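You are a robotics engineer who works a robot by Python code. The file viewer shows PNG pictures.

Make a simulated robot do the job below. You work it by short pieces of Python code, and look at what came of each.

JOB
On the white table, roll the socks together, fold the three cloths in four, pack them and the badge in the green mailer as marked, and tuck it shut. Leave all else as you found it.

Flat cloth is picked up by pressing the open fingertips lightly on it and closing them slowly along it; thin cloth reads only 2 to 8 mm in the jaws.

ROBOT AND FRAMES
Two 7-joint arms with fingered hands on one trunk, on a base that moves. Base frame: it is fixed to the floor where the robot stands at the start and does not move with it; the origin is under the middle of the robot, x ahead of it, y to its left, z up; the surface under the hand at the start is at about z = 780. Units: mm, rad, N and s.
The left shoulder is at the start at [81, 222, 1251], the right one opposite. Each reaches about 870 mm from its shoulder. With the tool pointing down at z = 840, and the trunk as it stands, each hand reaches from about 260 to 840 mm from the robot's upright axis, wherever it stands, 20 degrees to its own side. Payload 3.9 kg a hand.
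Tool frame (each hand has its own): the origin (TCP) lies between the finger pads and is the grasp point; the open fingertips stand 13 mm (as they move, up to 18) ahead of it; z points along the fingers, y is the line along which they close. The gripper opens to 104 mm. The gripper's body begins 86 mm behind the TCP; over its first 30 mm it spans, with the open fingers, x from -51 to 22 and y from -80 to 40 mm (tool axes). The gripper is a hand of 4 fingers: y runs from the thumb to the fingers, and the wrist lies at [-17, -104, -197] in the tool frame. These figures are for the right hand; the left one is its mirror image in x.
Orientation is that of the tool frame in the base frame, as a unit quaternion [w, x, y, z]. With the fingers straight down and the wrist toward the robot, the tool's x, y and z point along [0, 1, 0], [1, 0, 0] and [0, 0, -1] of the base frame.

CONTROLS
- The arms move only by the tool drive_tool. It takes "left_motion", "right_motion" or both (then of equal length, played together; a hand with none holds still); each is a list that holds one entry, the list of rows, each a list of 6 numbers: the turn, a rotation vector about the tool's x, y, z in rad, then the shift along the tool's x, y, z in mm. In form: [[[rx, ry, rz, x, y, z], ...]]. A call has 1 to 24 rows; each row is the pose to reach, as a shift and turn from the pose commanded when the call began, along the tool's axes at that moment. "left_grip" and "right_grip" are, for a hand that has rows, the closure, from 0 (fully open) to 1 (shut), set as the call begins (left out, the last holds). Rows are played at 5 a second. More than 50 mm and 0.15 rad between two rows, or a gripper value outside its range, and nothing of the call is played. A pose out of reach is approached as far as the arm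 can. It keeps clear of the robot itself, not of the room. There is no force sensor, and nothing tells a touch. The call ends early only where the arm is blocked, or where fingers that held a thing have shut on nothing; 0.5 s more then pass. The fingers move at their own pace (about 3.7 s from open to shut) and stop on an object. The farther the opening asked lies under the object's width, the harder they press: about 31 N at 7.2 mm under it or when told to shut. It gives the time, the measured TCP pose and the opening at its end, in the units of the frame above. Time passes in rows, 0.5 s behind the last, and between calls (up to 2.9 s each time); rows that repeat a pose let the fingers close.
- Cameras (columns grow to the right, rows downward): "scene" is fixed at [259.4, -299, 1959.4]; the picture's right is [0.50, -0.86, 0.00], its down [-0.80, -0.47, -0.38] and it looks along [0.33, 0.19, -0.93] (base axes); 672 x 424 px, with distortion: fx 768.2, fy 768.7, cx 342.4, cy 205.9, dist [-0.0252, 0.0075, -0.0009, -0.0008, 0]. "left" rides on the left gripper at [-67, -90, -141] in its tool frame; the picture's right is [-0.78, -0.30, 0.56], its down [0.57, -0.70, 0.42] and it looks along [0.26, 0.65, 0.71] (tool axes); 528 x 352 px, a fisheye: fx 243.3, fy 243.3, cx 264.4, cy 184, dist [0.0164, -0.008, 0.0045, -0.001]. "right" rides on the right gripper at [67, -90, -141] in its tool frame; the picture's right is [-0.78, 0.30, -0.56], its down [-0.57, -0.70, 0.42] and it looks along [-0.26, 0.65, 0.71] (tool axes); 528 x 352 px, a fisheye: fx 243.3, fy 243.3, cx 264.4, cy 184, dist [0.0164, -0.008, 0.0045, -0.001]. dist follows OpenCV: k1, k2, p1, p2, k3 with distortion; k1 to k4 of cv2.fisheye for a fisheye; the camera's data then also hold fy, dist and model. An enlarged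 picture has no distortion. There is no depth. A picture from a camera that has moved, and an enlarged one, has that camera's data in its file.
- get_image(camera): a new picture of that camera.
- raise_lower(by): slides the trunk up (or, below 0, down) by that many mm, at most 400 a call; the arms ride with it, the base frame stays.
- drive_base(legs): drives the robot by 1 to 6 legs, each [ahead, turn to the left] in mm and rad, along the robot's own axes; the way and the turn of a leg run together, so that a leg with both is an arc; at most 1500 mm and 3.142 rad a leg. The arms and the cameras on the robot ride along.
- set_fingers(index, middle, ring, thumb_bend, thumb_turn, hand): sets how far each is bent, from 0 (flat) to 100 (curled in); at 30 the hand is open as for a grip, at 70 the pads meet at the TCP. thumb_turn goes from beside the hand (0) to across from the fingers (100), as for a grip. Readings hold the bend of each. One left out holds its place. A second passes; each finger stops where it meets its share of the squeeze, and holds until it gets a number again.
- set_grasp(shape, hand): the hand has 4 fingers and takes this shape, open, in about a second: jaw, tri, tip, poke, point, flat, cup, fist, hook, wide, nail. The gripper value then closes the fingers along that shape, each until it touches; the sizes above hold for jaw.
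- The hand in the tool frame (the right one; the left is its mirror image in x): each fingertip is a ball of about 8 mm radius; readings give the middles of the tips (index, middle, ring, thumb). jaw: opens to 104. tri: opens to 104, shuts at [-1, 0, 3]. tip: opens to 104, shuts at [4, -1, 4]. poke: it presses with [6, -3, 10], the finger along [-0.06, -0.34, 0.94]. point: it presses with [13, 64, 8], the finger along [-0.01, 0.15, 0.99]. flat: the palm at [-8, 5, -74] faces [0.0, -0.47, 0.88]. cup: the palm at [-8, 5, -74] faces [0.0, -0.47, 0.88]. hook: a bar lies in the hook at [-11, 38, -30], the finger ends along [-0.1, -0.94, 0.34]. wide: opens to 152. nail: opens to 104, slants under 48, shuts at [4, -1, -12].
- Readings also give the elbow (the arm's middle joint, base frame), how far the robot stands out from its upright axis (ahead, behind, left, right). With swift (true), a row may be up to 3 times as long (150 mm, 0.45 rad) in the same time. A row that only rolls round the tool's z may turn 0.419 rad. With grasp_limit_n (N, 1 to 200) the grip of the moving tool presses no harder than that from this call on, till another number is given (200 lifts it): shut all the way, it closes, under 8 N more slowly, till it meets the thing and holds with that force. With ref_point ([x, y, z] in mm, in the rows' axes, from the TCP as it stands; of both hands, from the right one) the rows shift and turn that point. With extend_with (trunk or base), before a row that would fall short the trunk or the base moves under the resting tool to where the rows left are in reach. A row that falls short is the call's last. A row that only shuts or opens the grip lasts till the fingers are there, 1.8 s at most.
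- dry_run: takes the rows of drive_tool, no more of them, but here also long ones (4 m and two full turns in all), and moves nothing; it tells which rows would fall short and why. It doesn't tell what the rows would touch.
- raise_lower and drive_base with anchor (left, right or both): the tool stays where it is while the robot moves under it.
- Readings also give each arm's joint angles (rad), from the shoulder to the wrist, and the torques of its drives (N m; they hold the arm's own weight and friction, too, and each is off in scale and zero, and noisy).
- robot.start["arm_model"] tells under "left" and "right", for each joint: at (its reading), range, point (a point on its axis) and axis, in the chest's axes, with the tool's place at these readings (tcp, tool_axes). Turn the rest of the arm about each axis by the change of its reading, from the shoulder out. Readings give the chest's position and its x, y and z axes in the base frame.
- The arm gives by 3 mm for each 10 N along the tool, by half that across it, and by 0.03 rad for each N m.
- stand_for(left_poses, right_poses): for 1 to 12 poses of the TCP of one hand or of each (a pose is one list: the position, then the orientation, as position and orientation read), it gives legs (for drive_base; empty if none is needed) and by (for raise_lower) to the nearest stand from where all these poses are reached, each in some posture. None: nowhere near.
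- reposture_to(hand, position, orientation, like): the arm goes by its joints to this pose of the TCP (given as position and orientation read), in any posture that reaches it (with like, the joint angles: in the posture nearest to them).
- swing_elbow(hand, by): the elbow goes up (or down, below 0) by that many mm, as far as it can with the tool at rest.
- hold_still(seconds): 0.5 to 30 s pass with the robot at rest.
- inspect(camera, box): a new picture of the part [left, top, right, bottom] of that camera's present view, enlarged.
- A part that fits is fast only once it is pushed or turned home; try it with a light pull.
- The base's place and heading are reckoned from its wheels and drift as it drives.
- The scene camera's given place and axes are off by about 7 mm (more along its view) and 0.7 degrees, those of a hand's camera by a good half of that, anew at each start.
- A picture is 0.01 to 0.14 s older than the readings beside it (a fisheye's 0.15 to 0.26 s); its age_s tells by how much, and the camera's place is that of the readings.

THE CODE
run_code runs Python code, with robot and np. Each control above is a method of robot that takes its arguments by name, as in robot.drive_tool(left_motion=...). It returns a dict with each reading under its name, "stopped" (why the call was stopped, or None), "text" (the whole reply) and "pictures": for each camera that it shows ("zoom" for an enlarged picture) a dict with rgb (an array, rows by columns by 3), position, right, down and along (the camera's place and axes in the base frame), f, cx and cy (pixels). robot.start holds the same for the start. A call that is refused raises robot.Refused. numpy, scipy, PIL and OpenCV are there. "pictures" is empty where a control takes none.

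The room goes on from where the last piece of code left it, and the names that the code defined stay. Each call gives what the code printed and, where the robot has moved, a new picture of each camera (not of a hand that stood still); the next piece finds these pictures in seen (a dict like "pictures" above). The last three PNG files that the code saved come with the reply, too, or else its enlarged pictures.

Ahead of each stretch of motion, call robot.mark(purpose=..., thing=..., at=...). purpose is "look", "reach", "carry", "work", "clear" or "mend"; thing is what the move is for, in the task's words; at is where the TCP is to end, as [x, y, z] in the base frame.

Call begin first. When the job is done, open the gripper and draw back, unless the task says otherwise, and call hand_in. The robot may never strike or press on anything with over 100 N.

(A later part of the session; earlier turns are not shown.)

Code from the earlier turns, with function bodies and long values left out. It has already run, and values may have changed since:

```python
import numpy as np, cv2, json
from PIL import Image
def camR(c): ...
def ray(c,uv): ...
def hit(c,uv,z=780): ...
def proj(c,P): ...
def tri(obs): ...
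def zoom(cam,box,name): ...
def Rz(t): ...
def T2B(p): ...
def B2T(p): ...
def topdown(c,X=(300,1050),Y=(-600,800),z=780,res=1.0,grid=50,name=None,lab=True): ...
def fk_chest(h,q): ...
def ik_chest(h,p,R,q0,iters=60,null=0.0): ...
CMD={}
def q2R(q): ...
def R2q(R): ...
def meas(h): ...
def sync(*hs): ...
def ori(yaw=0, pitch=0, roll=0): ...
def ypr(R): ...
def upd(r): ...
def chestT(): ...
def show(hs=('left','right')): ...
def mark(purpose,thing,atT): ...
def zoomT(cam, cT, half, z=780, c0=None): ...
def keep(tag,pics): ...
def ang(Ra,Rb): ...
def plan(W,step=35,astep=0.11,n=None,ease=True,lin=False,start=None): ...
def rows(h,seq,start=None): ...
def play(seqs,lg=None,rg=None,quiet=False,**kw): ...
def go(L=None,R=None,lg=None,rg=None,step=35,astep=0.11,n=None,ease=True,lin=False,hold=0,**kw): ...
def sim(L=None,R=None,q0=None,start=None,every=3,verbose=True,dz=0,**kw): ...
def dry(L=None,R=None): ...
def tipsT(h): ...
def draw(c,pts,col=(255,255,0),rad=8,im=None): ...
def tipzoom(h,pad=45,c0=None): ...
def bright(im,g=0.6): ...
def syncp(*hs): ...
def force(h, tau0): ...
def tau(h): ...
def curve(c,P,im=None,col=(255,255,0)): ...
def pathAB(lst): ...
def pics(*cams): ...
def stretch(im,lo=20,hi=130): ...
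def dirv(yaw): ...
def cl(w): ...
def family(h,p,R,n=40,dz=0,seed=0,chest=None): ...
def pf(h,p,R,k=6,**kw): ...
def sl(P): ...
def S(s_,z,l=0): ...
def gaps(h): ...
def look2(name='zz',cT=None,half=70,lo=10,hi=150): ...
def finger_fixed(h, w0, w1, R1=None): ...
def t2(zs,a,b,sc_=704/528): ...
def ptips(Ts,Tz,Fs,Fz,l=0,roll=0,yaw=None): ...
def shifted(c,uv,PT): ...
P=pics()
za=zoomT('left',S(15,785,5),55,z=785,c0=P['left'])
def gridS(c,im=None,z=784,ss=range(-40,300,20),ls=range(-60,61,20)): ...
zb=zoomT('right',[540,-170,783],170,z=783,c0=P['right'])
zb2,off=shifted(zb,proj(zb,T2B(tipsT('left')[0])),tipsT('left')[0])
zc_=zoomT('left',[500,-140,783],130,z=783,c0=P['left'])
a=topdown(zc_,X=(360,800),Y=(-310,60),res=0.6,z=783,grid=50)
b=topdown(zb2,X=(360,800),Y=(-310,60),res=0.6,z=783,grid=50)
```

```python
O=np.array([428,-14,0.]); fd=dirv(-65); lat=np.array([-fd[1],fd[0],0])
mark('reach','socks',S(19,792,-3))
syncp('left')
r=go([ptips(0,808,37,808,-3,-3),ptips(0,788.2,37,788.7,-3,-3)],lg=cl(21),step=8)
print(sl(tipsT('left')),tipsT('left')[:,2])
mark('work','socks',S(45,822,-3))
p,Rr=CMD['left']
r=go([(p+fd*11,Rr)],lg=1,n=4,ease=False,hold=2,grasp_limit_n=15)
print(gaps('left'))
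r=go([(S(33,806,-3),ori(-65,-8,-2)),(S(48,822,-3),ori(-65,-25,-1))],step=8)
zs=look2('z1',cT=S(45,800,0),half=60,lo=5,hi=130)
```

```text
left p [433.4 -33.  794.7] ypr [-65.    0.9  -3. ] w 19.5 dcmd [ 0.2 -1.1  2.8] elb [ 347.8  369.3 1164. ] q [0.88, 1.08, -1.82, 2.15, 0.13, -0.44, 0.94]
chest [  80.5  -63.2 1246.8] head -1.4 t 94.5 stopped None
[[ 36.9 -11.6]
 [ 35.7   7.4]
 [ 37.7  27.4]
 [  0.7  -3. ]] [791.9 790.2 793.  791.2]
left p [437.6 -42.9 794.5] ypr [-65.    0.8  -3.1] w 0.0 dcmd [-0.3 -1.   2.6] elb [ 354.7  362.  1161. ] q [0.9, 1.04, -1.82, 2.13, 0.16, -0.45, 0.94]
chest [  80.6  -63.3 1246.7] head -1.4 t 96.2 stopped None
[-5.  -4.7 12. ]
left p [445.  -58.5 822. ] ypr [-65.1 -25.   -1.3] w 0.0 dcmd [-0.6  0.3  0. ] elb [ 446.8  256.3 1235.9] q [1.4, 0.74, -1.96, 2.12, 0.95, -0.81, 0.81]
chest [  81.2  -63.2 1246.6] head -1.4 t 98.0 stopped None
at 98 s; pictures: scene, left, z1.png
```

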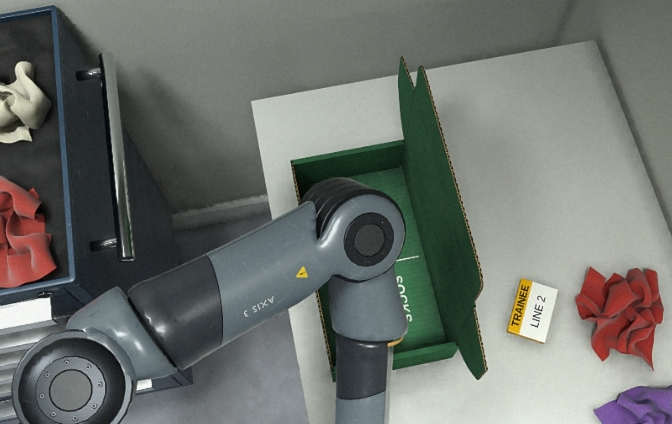

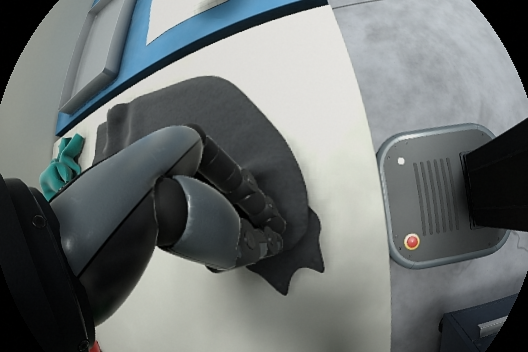

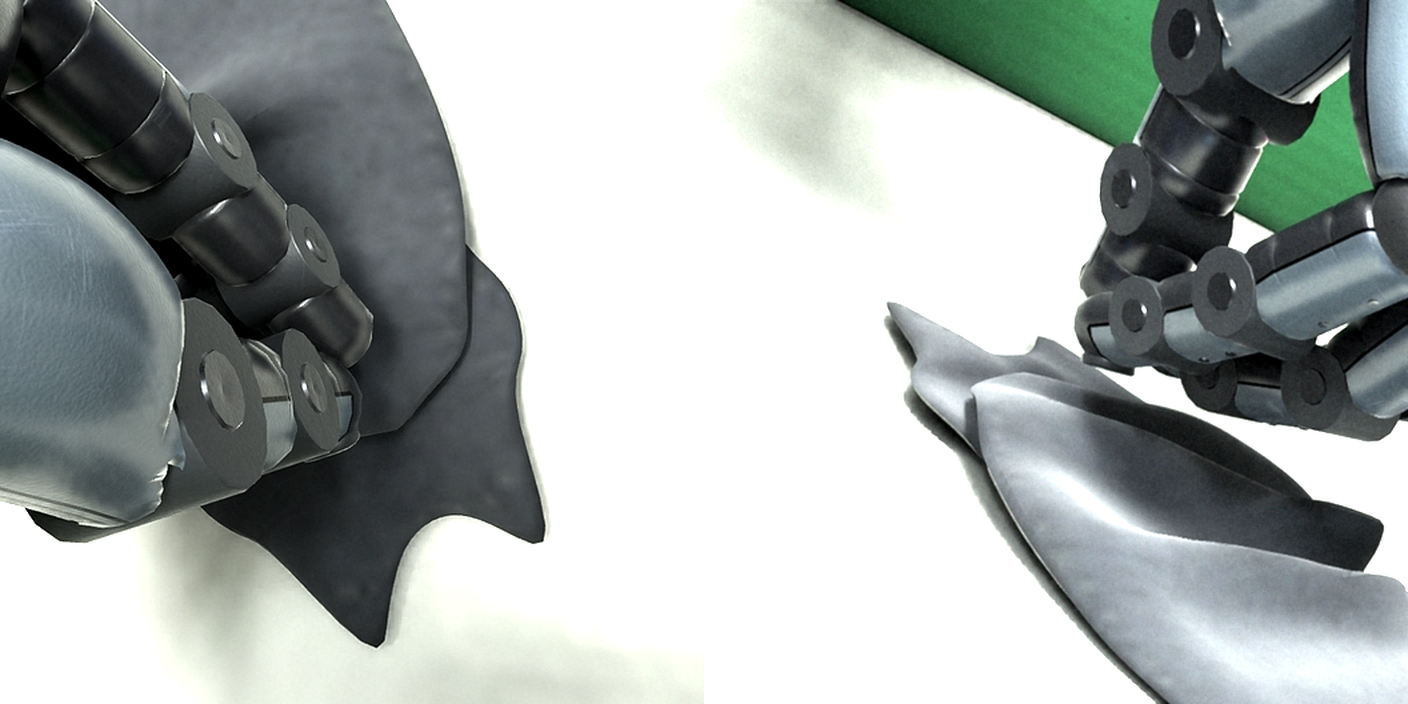

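```python
Image.fromarray(gridS(zs[0],stretch(zs[0]['rgb'],5,130))).resize((900,900),Image.LANCZOS).save('zz.png')
for nm,a,z in(('earR',(540,540),783),('earL',(376,645),783),('notch',(445,516),783),('upper edge',(400,430),788),('upper edge2',(465,345),788)):
    print(nm,sl(B2T(hit(zs[0],np.array(a)*528/704,z))))
```

```text
earR [[ -6.  -16.1]]
earL [[-8.4 25.1]]
notch [[ 6.5 -1.8]]
upper edge [[25.3 -4.4]]
upper edge2 [[ 32.7 -25.2]]
at 98 s; pictures: zz.png
```

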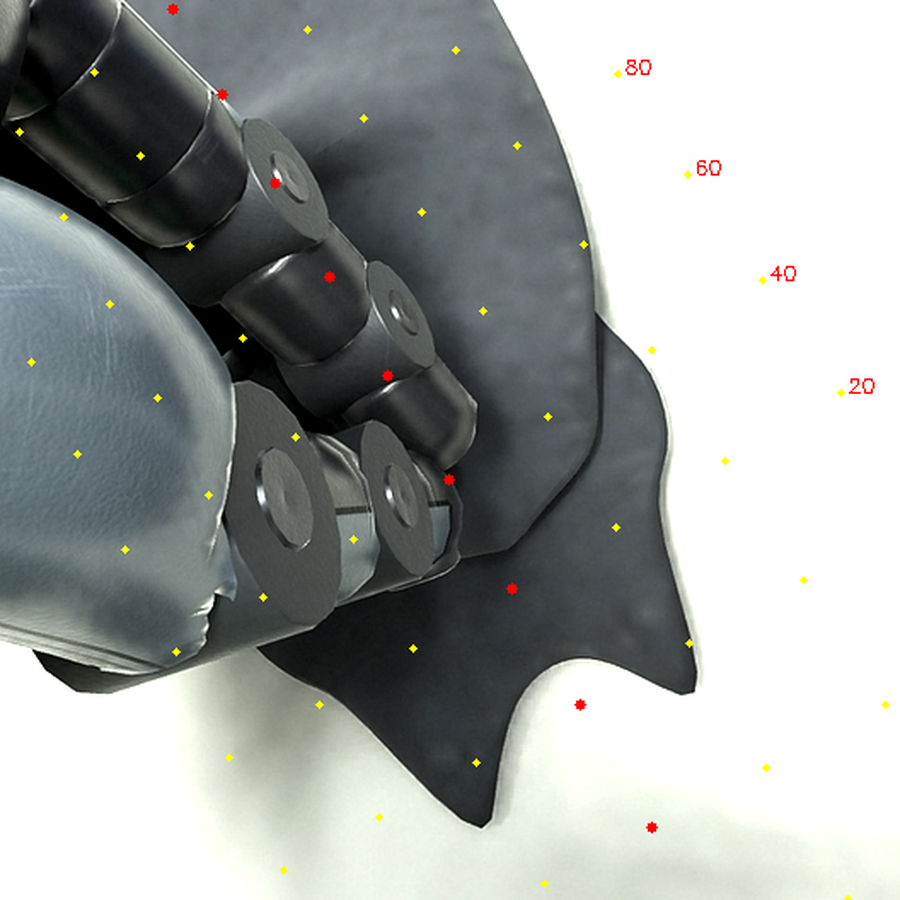

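```python
mark('reach','socks',S(46,792,-3))
r=go([ptips(18,812,73,812,-3,-3),ptips(18,788.6,73,789.4,-3,-3)],lg=cl(40),step=8,astep=0.12)
print(sl(tipsT('left')),tipsT('left')[:,2])
mark('work','socks',S(85,824,-3))
p,Rr=CMD['left']
r=go([(p+fd*19,Rr)],lg=1,n=7,ease=False,hold=2,grasp_limit_n=15)
print(gaps('left'),sl(tipsT('left')))
r=go([(S(68,808,-3),ori(-65,-8,-2)),(S(84,826,-3),ori(-63,-25,-1))],step=8)
print(gaps('left'))
zs=look2('z1',cT=S(75,800,0),half=60,lo=5,hi=130)
```

```text
left p [444.3 -57.2 795.8] ypr [-65.    0.9  -3. ] w 36.9 dcmd [-0.3 -0.9  3.3] elb [ 365.4  351.1 1158. ] q [0.92, 0.99, -1.82, 2.11, 0.18, -0.46, 0.96]
chest [  80.7  -63.2 1246.7] head -1.4 t 100.1 stopped None
[[ 73.2 -13.1]
 [ 72.    6.6]
 [ 73.9  28.7]
 [ 17.7  -3.7]] [792.4 792.7 794.2 792.6]
left p [452.4 -74.9 795.6] ypr [-65.1   0.7  -3. ] w 0.0 dcmd [-0.3 -1.3  3.1] elb [ 378.3  335.8 1155.8] q [0.96, 0.93, -1.82, 2.07, 0.22, -0.48, 0.97]
chest [  80.4  -63.2 1247.4] head -1.4 t 102.3 stopped None
[ 1.8  4.7 16.9] [[ 68.6 -10.7]
 [ 69.5   7.1]
 [ 66.1  25.8]
 [ 52.1  -3.9]]
left p [460.6 -90.7 825.7] ypr [-63. -25.  -1.] w 0.0 dcmd [-0.2  0.7 -0.3] elb [ 457.4  224.4 1237.9] q [1.44, 0.63, -1.93, 2.02, 1.02, -0.82, 0.84]
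chest [  81.   -63.1 1247.7] head -1.4 t 104.2 stopped None
[ 0.7  3.3 14.3]
at 104 s; pictures: scene, left, z1.png
```

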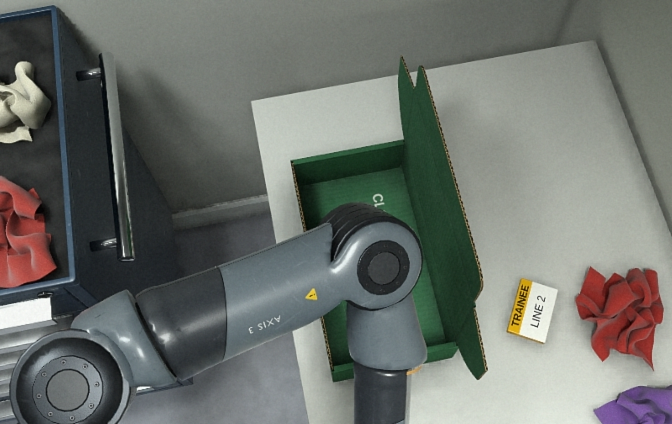

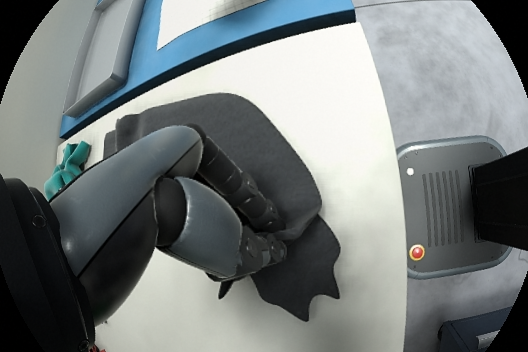

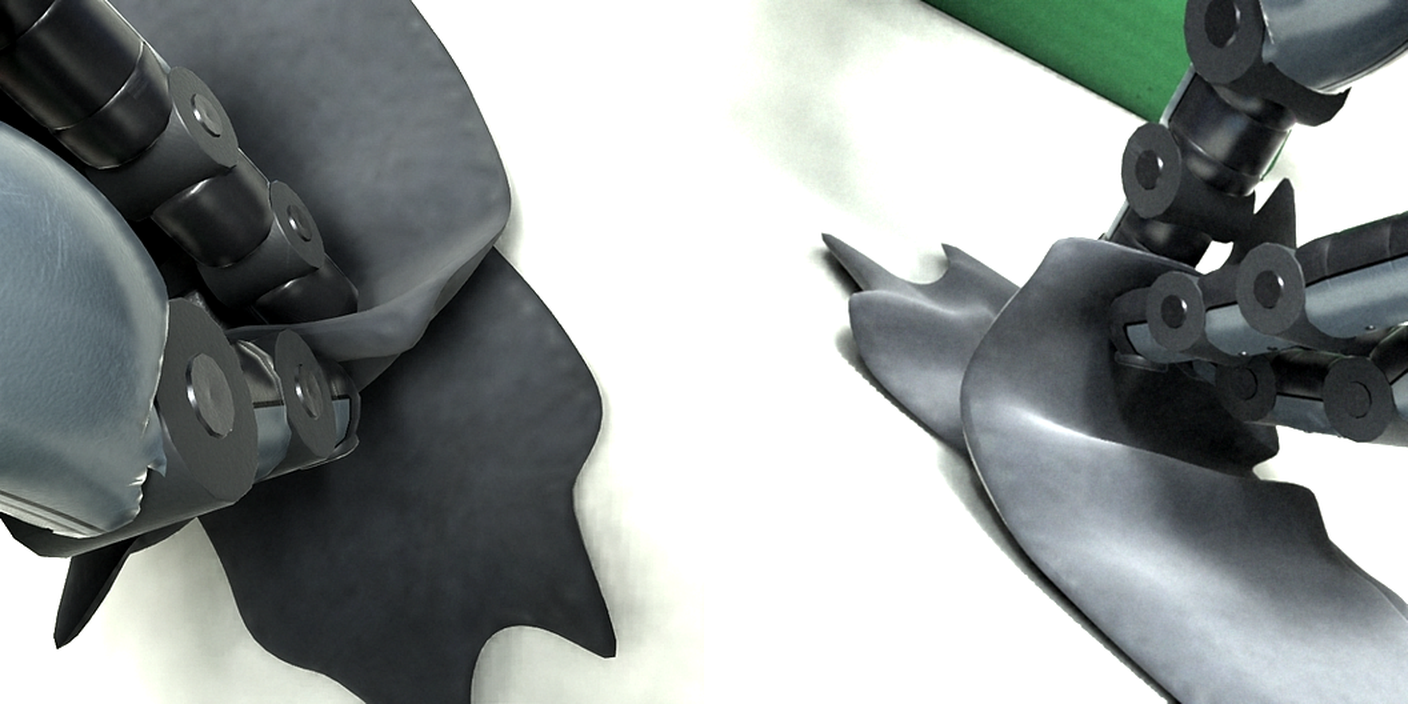

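```python
mark('work','socks',S(104,801,0))
r=go([(S(98,815,-1),ori(-62,-40,0)),(S(106,801,0),ori(-61,-42,0))],step=8)
print(sl(tipsT('left')),tipsT('left')[:,2])
mark('clear','socks',S(140,806,5))
ws=[ptips(88,820,110,799,0,0,-61),ptips(102,817,130,798,3,0,-61),ptips(118,806,158,798,7,0,-60)]
r=go(ws[:1],lg=cl(16),n=4,ease=False,quiet=True)
r=go(ws[1:],lg=cl(25),step=7)
print(sl(tipsT('left')),tipsT('left')[:,2])
zs=look2('z1',cT=S(105,795,0),half=65,lo=5,hi=130)
```

```text
left p [ 472.8 -109.9  801.1] ypr [-60.8 -42.    0.3] w 0.0 dcmd [-0.   0.2  0.1] elb [ 463.7  134.9 1220. ] q [1.47, 0.32, -1.9, 1.66, 1.45, -1.03, 0.62]
chest [  80.8  -63.3 1247.3] head -1.4 t 105.9 stopped None
[[105.6  -6.8]
 [105.   11.5]
 [103.3  29. ]
 [ 94.2   0.5]] [795.8 794.8 800.4 805.6]
left p [ 492.7 -136.2  805.1] ypr [-59.9 -11.6  -0.1] w 25.9 dcmd [-0.3  0.5 -0.3] elb [ 450.1  226.7 1197. ] q [1.3, 0.6, -1.91, 1.91, 0.66, -0.69, 1.03]
chest [  81.   -62.7 1247.2] head -1.4 t 109.0 stopped None
[[156.4  -1. ]
 [155.9  19.5]
 [154.   39.4]
 [117.5   5.2]] [797.7 797.2 799.8 807.4]
at 109 s; pictures: scene, left, z1.png
```

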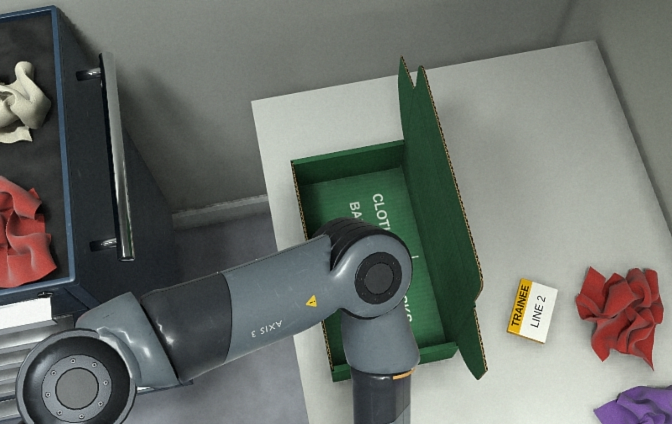

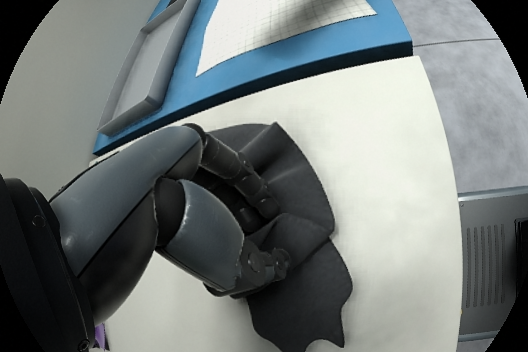

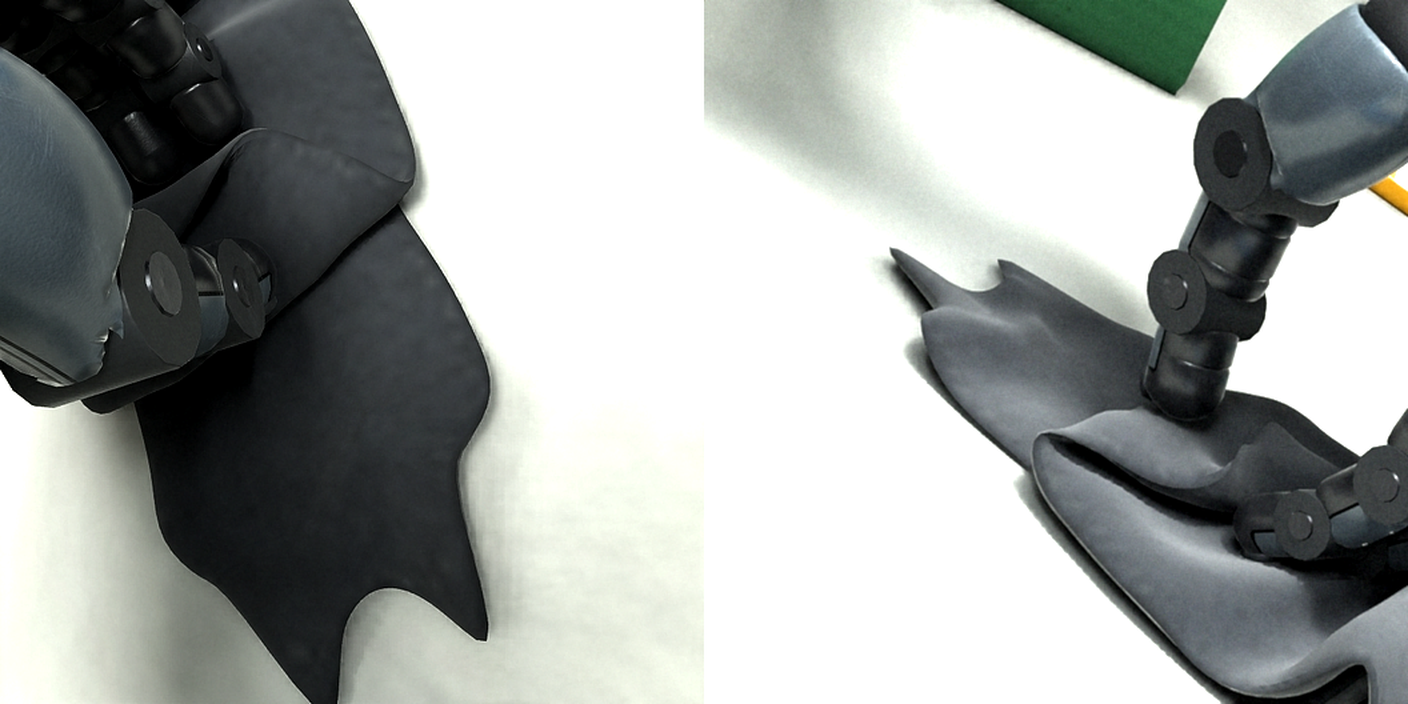

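```python
mark('reach','socks',S(44,792,-3))
r=go([(S(136,832,5),ori(-60,-8,0)),(S(80,835,0),ori(-63,0,-2)),ptips(20,808,70,808,-3,-3),ptips(20,788,70,788.6,-3,-3)],lg=cl(35),step=14)
print(sl(tipsT('left')),tipsT('left')[:,2])
zs=look2('z1',cT=S(75,790,0),half=75,lo=5,hi=130)
```

```text
left p [444.2 -56.8 793.6] ypr [-64.9   0.5  -2.9] w 35.3 dcmd [-0.2 -0.8  1.8] elb [ 374.8  345.6 1167. ] q [0.98, 0.98, -1.88, 2.09, 0.13, -0.44, 1.04]
chest [  80.6  -63.3 1247. ] head -1.4 t 112.2 stopped None
[[ 68.9 -12.5]
 [ 70.    8.1]
 [ 70.5  27.8]
 [ 19.4  -3.2]] [790.4 790.2 790.7 791.5]
at 112 s; pictures: scene, left, z1.png
```

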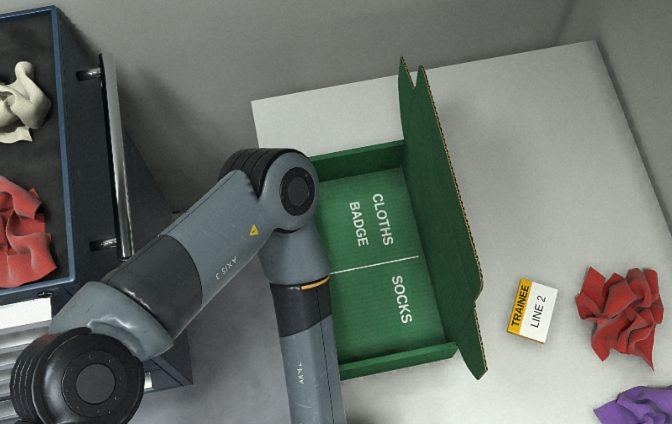

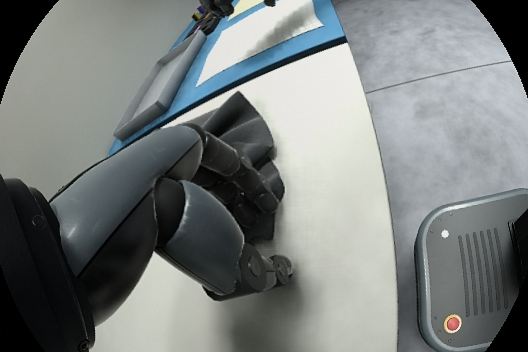

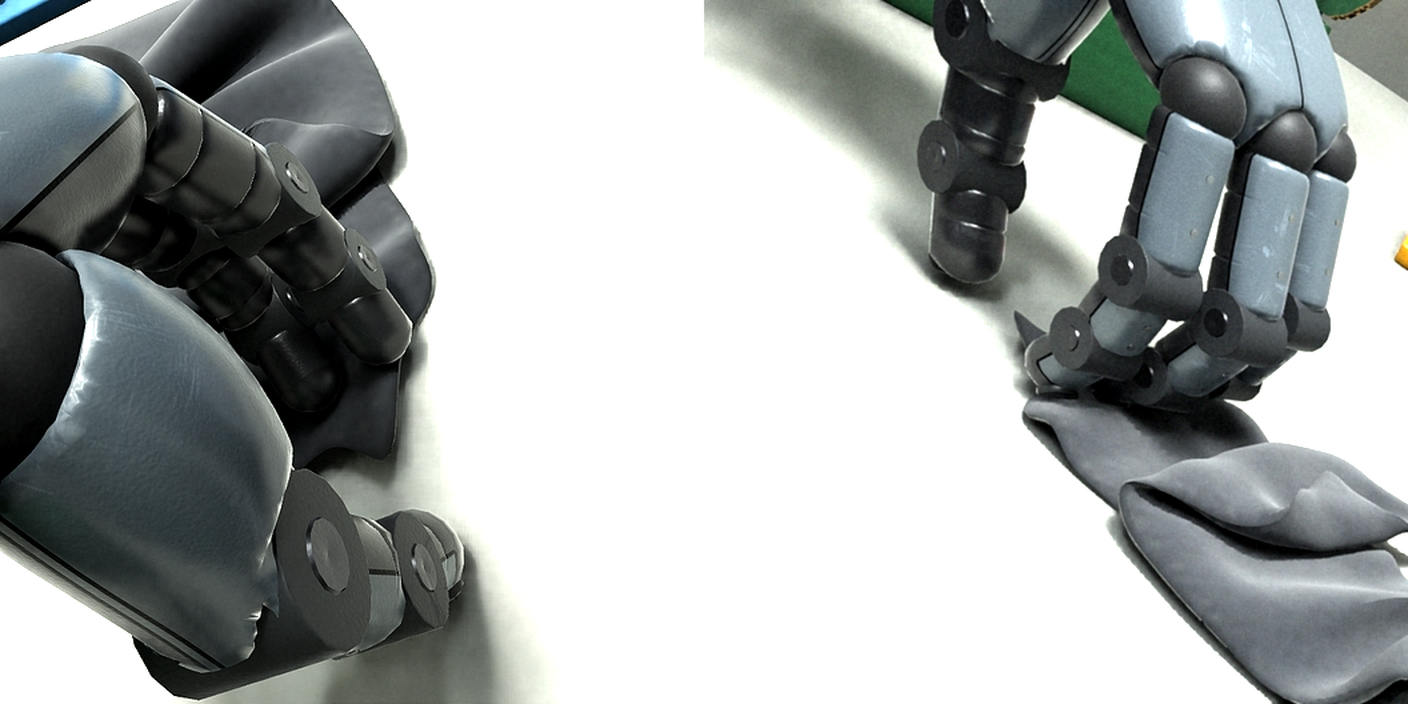

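```python
P=pics()
zb=zoomT('right',[540,-170,783],170,z=783,c0=P['right']); zb2=dict(zb); zb2['position']=np.array(zb['position'])+T2B([-4.9,4.2,1.7])
b=topdown(zb2,X=(360,800),Y=(-310,60),res=0.6,z=785,grid=50)
a=gridS(zs[0],stretch(zs[0]['rgb'],5,130))
Image.fromarray(np.hstack([cv2.resize(a,(b.shape[0],b.shape[0]),interpolation=cv2.INTER_CUBIC),bright(b)])).save('m1.png')
Image.fromarray(stretch(zb['rgb'],5,160)).resize((900,900),Image.LANCZOS).save('zz.png')
zr2,off=shifted(zs[1],(np.array([1052,368])-[704,0])*528/704,tipsT('left')[0]); print(off)
for nm,a,b in(('earR',(390,457),(1015,313)),('lower hump R',(432,280),(1025,408)),('upper fold R',(390,130),(1122,490))):
    x,e=t2([zs[0],zr2],a,b); print(nm,sl(x),x[2].round(1),e)
```

```text
[-3.8  2.1  1. ]
earR [[40.2 -3.1]] 787.2 [1.8, 1.8]
lower hump R [[ 78.1 -27.2]] 782.7 [2.1, 2.1]
upper fold R [[121.5 -36.7]] 791.8 [2.2, 2.2]
at 112 s; pictures: m1.png, zz.png
```

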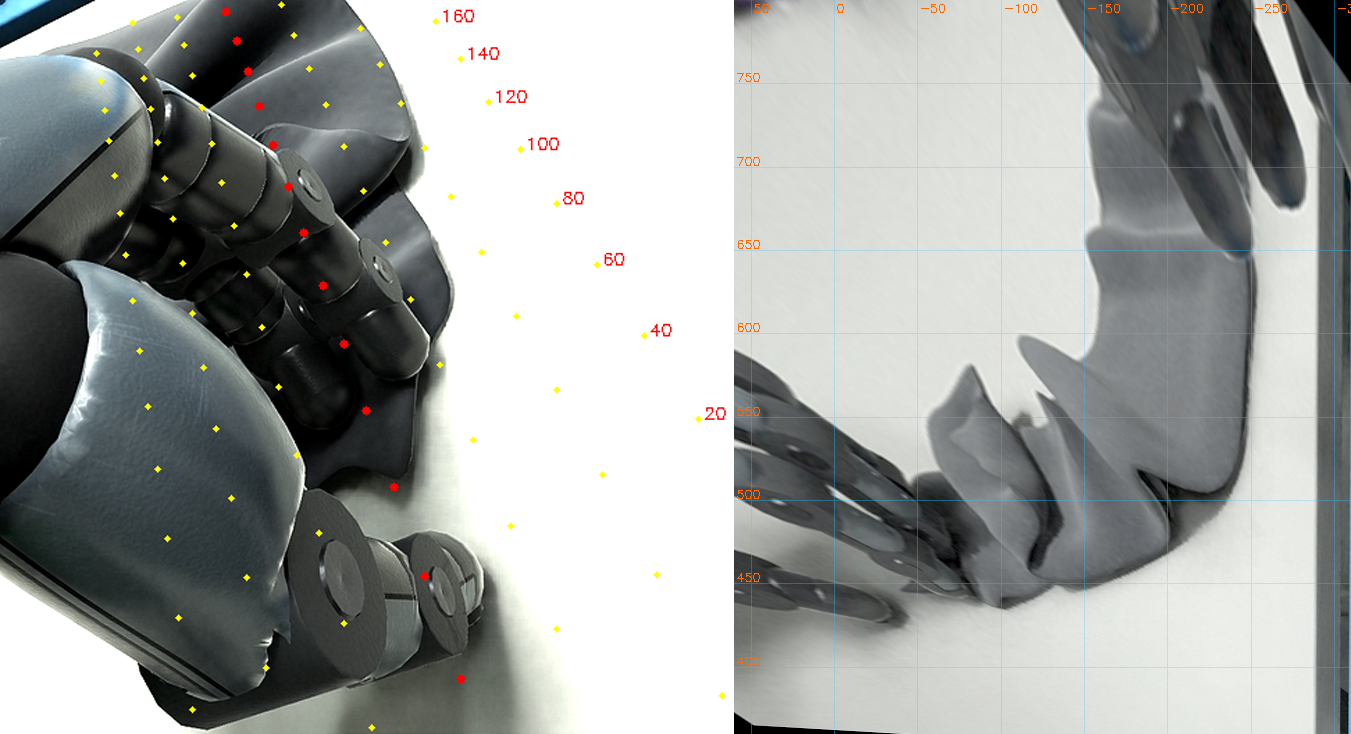

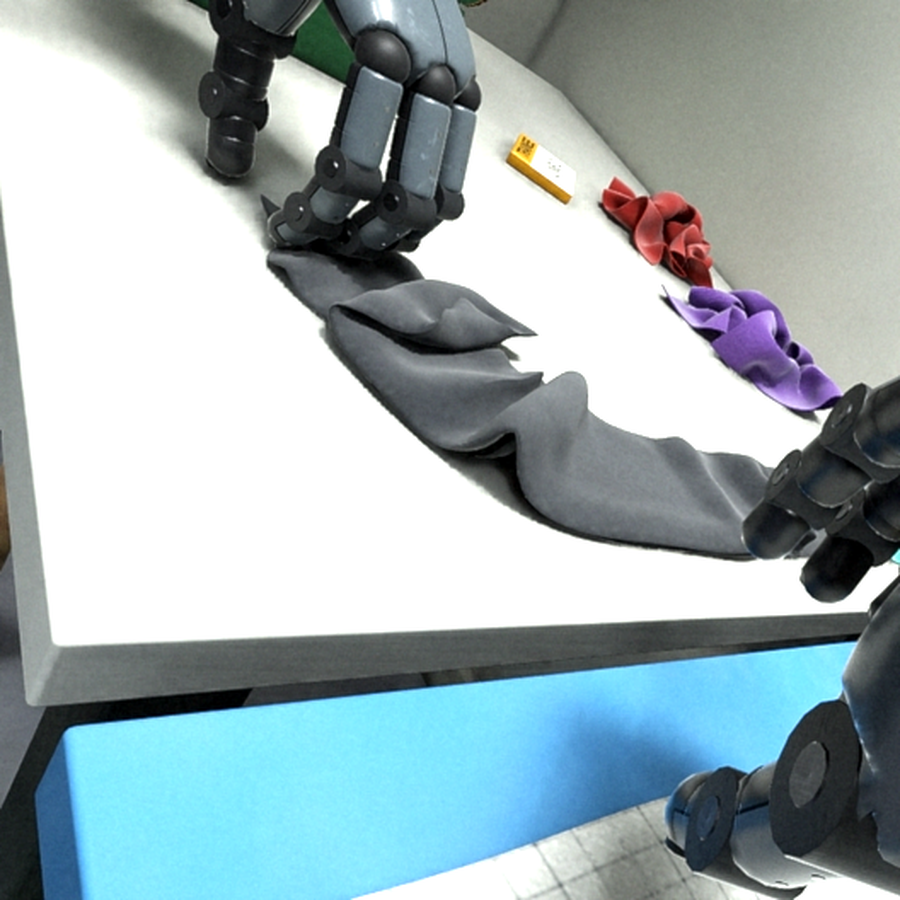

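```python
mark('mend','socks',S(5,795,0))
r=go([ptips(14,792,64,788.2,-3,-3),ptips(-20,793,30,788.2,-4,-3)],step=7)
r=go([ptips(-10,815,40,806,-2,-3),ptips(16,822,64,815,3,-3)],step=10)
zs=look2('z1',cT=S(65,790,0),half=75,lo=5,hi=130)
P=pics('right'); zb=zoomT('right',[540,-170,783],130,z=783,c0=P['right'])
Image.fromarray(np.hstack([gridS(zs[0],stretch(zs[0]['rgb'],5,130)),stretch(zb['rgb'],5,160)])).resize((1584,792),Image.LANCZOS).save('z1.png')
```

```text
left p [427.4 -22.4 796.2] ypr [-65.2  -5.3  -3. ] w 35.3 dcmd [ 0.6 -1.9  2.1] elb [ 375.7  353.8 1195.2] q [1.07, 1.05, -1.98, 2.18, 0.23, -0.49, 0.99]
chest [  80.8  -63.7 1246.9] head -1.4 t 114.1 stopped None
left p [448.2 -49.8 821.6] ypr [-65.   -8.4  -3.2] w 35.3 dcmd [ 0.2 -0.5 -0.4] elb [ 411.2  320.  1223.9] q [1.26, 0.95, -2.01, 2.18, 0.45, -0.54, 0.99]
chest [  81.3  -63.6 1247.6] head -1.4 t 115.6 stopped None
at 116 s; pictures: scene, left, z1.png
```

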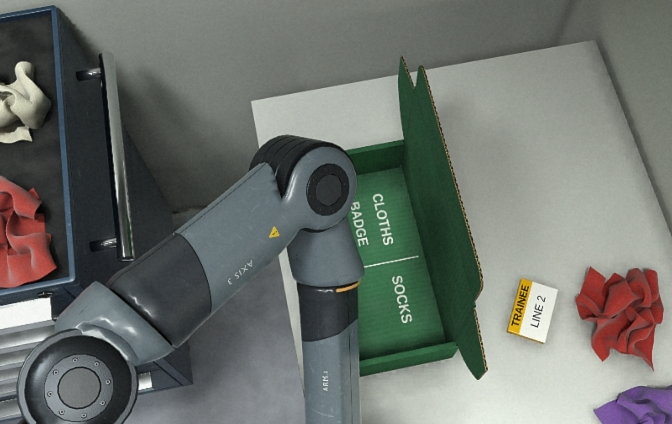

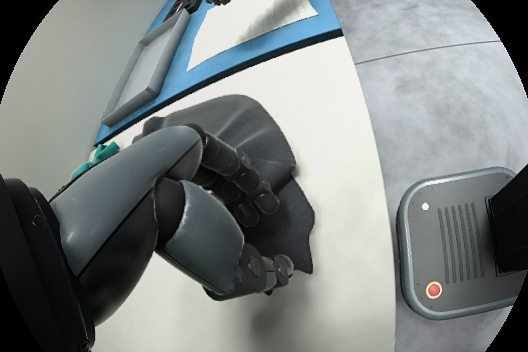

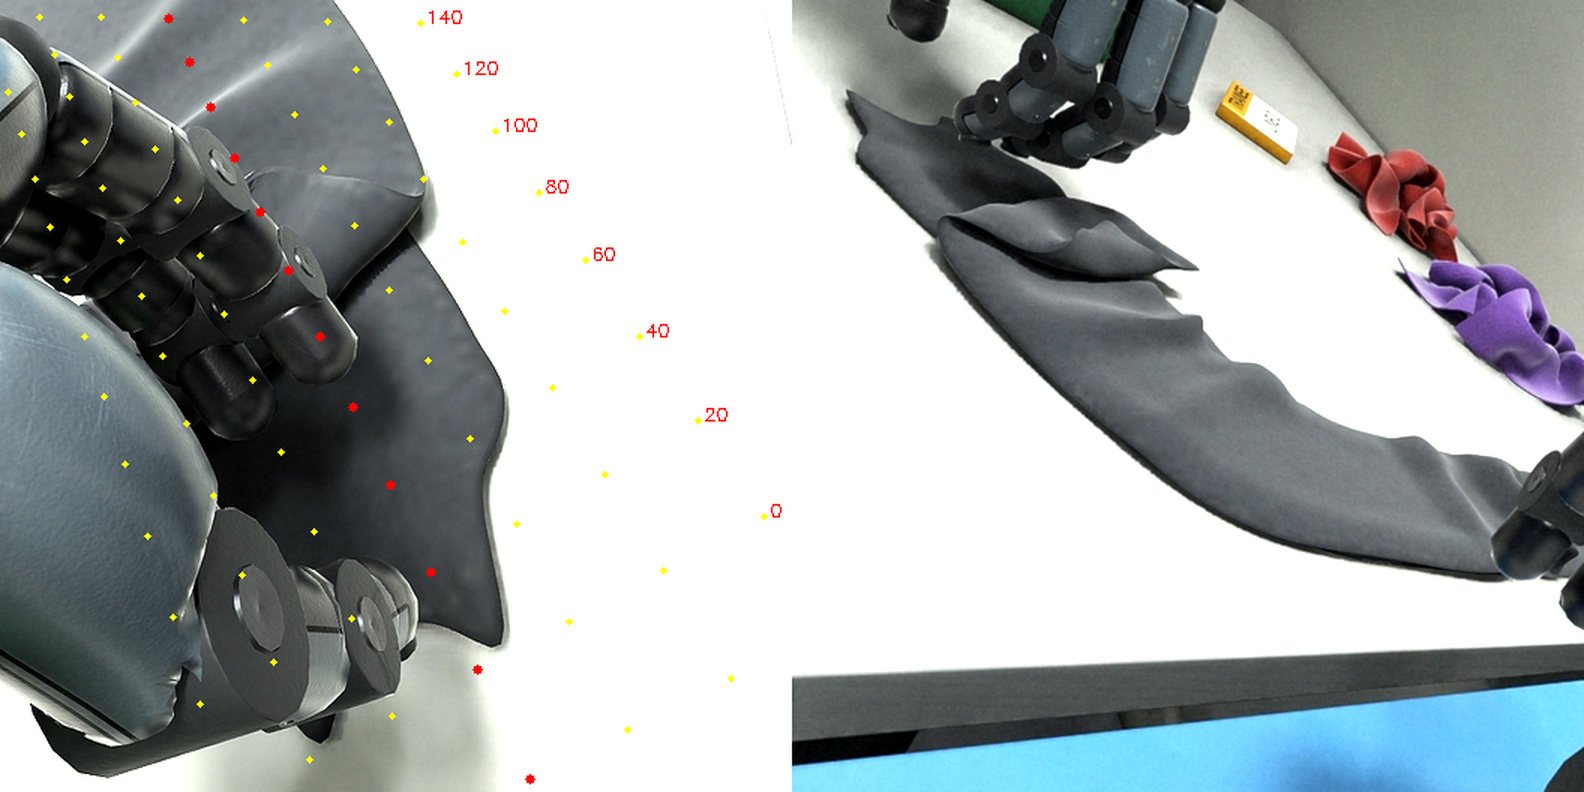

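```python
mark('reach','socks',S(48,792,7))
r=go([ptips(25,802,73,803,7,-3),ptips(25,787.0,73,788.6,7,-3)],lg=cl(33),step=8)
print(sl(tipsT('left')),tipsT('left')[:,2])
mark('work','socks',S(85,824,7))
p,Rr=CMD['left']
r=go([(p+fd*15,Rr)],lg=1,n=6,ease=False,hold=2,grasp_limit_n=15)
print(gaps('left'),sl(tipsT('left')))
r=go([(S(66,810,7),ori(-65,-6,-2)),(S(82,826,6),ori(-64,-24,-1))],step=8)
print(gaps('left'))
zs=look2('z1',cT=S(85,800,0),half=60,lo=5,hi=130)
```

```text
left p [455.2 -55.6 794.4] ypr [-65.1   1.6  -3. ] w 31.7 dcmd [ 0.  -0.4  3.1] elb [ 373.3  346.7 1167.1] q [0.97, 0.99, -1.87, 2.07, 0.14, -0.41, 1.03]
chest [  80.6  -63.3 1247.7] head -1.4 t 117.3 stopped None
[[72.6 -2.2]
 [72.3 18.5]
 [73.1 39. ]
 [24.8  7.1]] [791.6 790.6 792.9 790.9]
left p [461.3 -69.9 794.8] ypr [-65.1   1.7  -2.9] w 0.0 dcmd [-0.3 -1.1  3.5] elb [ 381.8  335.1 1164. ] q [0.99, 0.94, -1.86, 2.04, 0.17, -0.42, 1.03]
chest [  80.3  -63.4 1247.7] head -1.4 t 119.4 stopped None
[ 0.3  1.4 14.9] [[68.  -1.6]
 [67.9 18. ]
 [64.9 36. ]
 [54.3  7.2]]
left p [468.4 -86.4 826. ] ypr [-63.7 -24.4  -1.1] w 0.0 dcmd [ 0.3 -0.6 -0. ] elb [ 461.6  208.4 1271.1] q [1.57, 0.61, -2.05, 2.02, 1.05, -0.68, 0.89]
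chest [  81.2  -63.5 1246.9] head -1.4 t 121.3 stopped None
[-1.7 -0.1 13.3]
at 121 s; pictures: scene, left, z1.png
```

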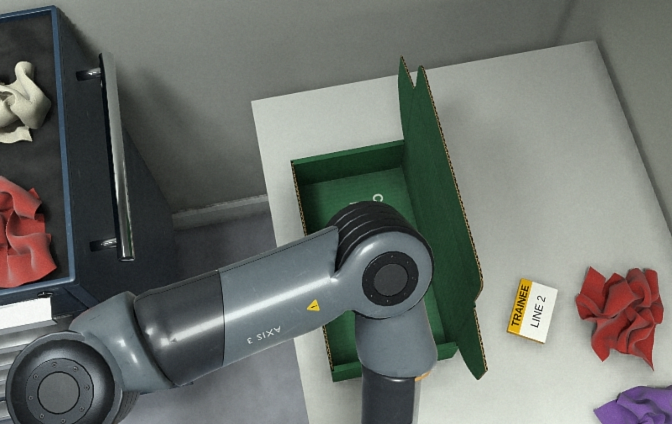

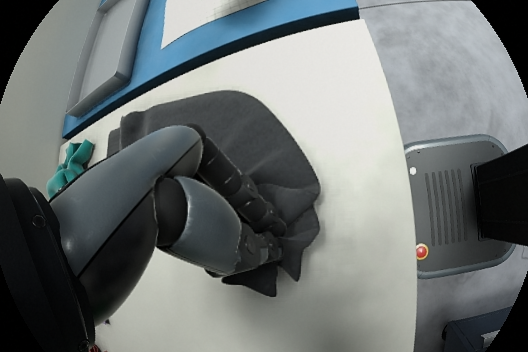

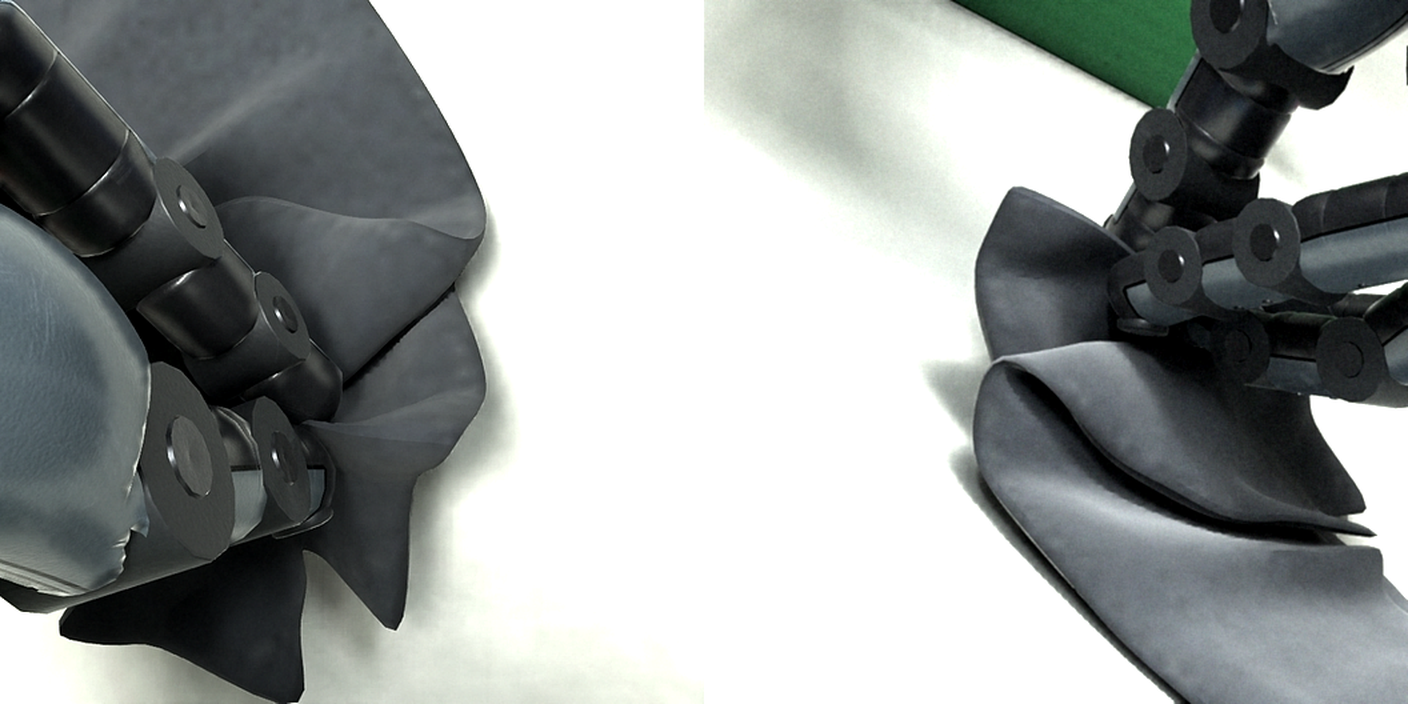

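```python
mark('work','socks',S(128,813,6))
r=go([(S(108,827,5),ori(-62,-38,0)),(S(128,814,5),ori(-61,-42,0))],step=8)
print(sl(tipsT('left')),tipsT('left')[:,2])
mark('clear','socks',S(112,830,5))
p1,R1=finger_fixed('left',-10,46,ori(-61,-42,0))
r=go([(p1,R1)],lg=cl(46),n=9,ease=False)
print(sl(tipsT('left')),tipsT('left')[:,2])
zs=look2('z1',cT=S(115,800,5),half=60,lo=5,hi=130)
```

```text
left p [ 485.9 -128.1  813.8] ypr [-61.  -42.   -0.3] w 0.0 dcmd [-0.8 -0.3 -0.2] elb [ 462.5  104.8 1246. ] q [1.57, 0.24, -1.95, 1.57, 1.61, -0.97, 0.57]
chest [  81.   -63.6 1252.1] head -1.4 t 123.4 stopped None
[[126.2  -2.9]
 [126.4  15.8]
 [126.3  33.7]
 [117.9   5.9]] [809.9 808.5 814.2 817.6]
left p [ 476.8 -110.3  831.8] ypr [-60.9 -41.9  -0.2] w 45.3 dcmd [ 0.3 -0.6 -0.9] elb [ 466.3  124.2 1266.2] q [1.61, 0.32, -1.95, 1.7, 1.58, -0.96, 0.62]
chest [  81.1  -63.4 1252.1] head -1.4 t 125.4 stopped None
[[129.3  -5. ]
 [126.4  16.1]
 [128.5  37.4]
 [ 81.7   1.7]] [808.3 808.2 810.4 850.9]
at 125 s; pictures: scene, left, z1.png
```

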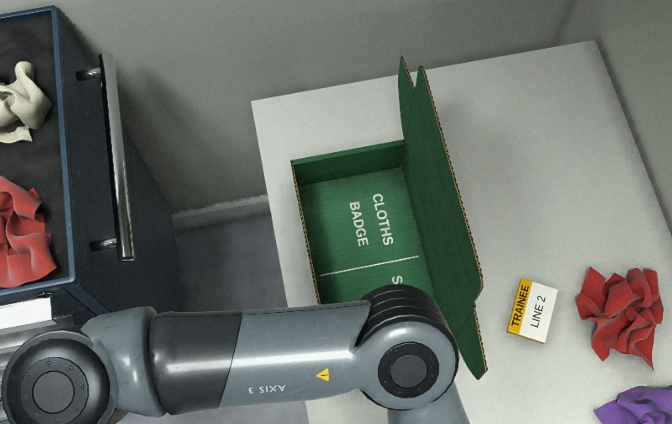

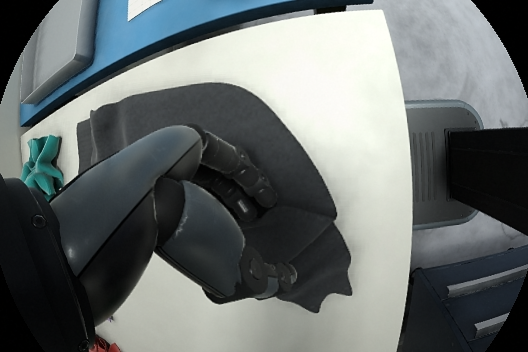

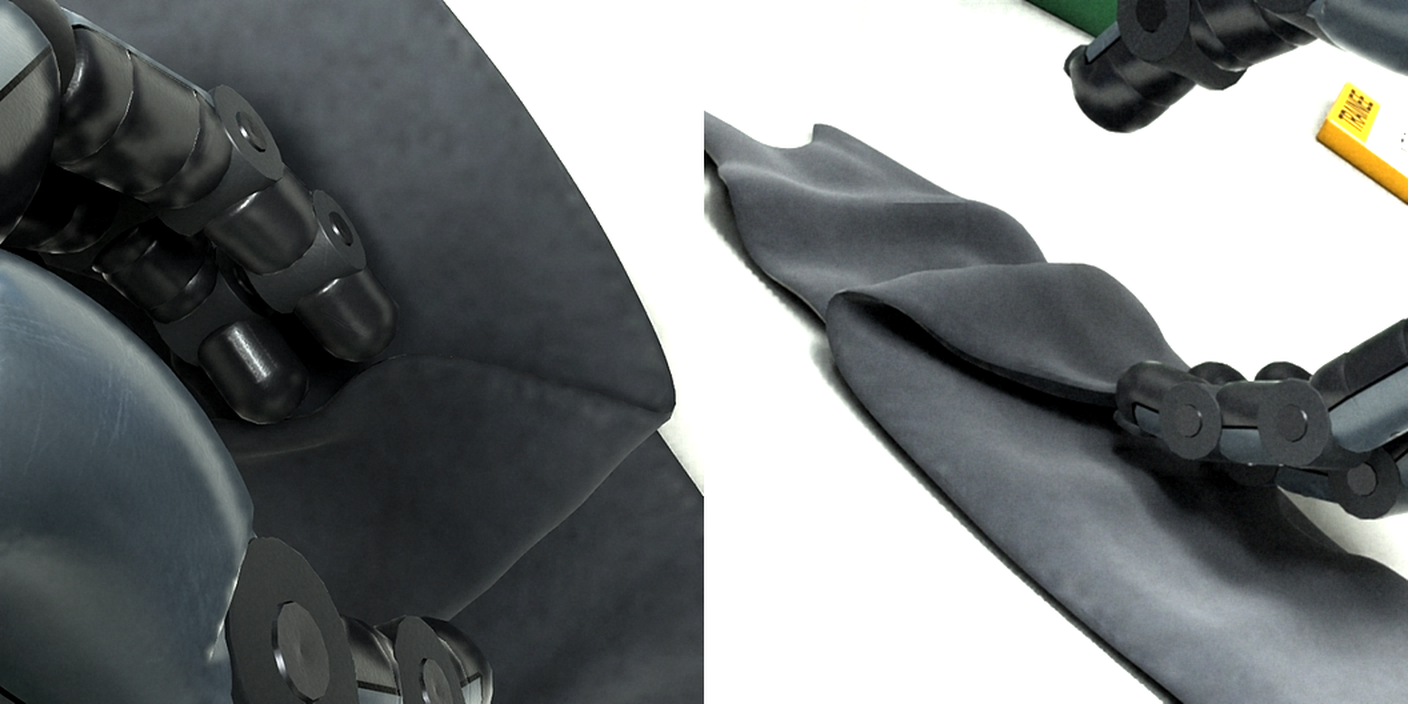

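```python
mark('mend','socks',S(48,822,7))
r=go([(S(95,845,6),ori(-63,-25,-1)),ptips(22,822,70,816,7,-3)],lg=cl(33),step=14,astep=0.13)
zs=look2('z1',cT=S(65,790,0),half=75,lo=5,hi=130)
Image.fromarray(np.hstack([gridS(zs[0],stretch(zs[0]['rgb'],5,130)),stretch(zs[1]['rgb'],5,160)])).resize((1408,704),Image.LANCZOS).save('z1.png')
```

```text
left p [453.8 -53.  821.6] ypr [-64.9  -7.2  -3.1] w 32.1 dcmd [-0.4  0.  -0.9] elb [ 414.1  316.  1228.9] q [1.27, 0.93, -2.04, 2.14, 0.4, -0.5, 1.04]
chest [  81.1  -63.6 1253.9] head -1.4 t 127.5 stopped None
at 127 s; pictures: scene, left, z1.png
```

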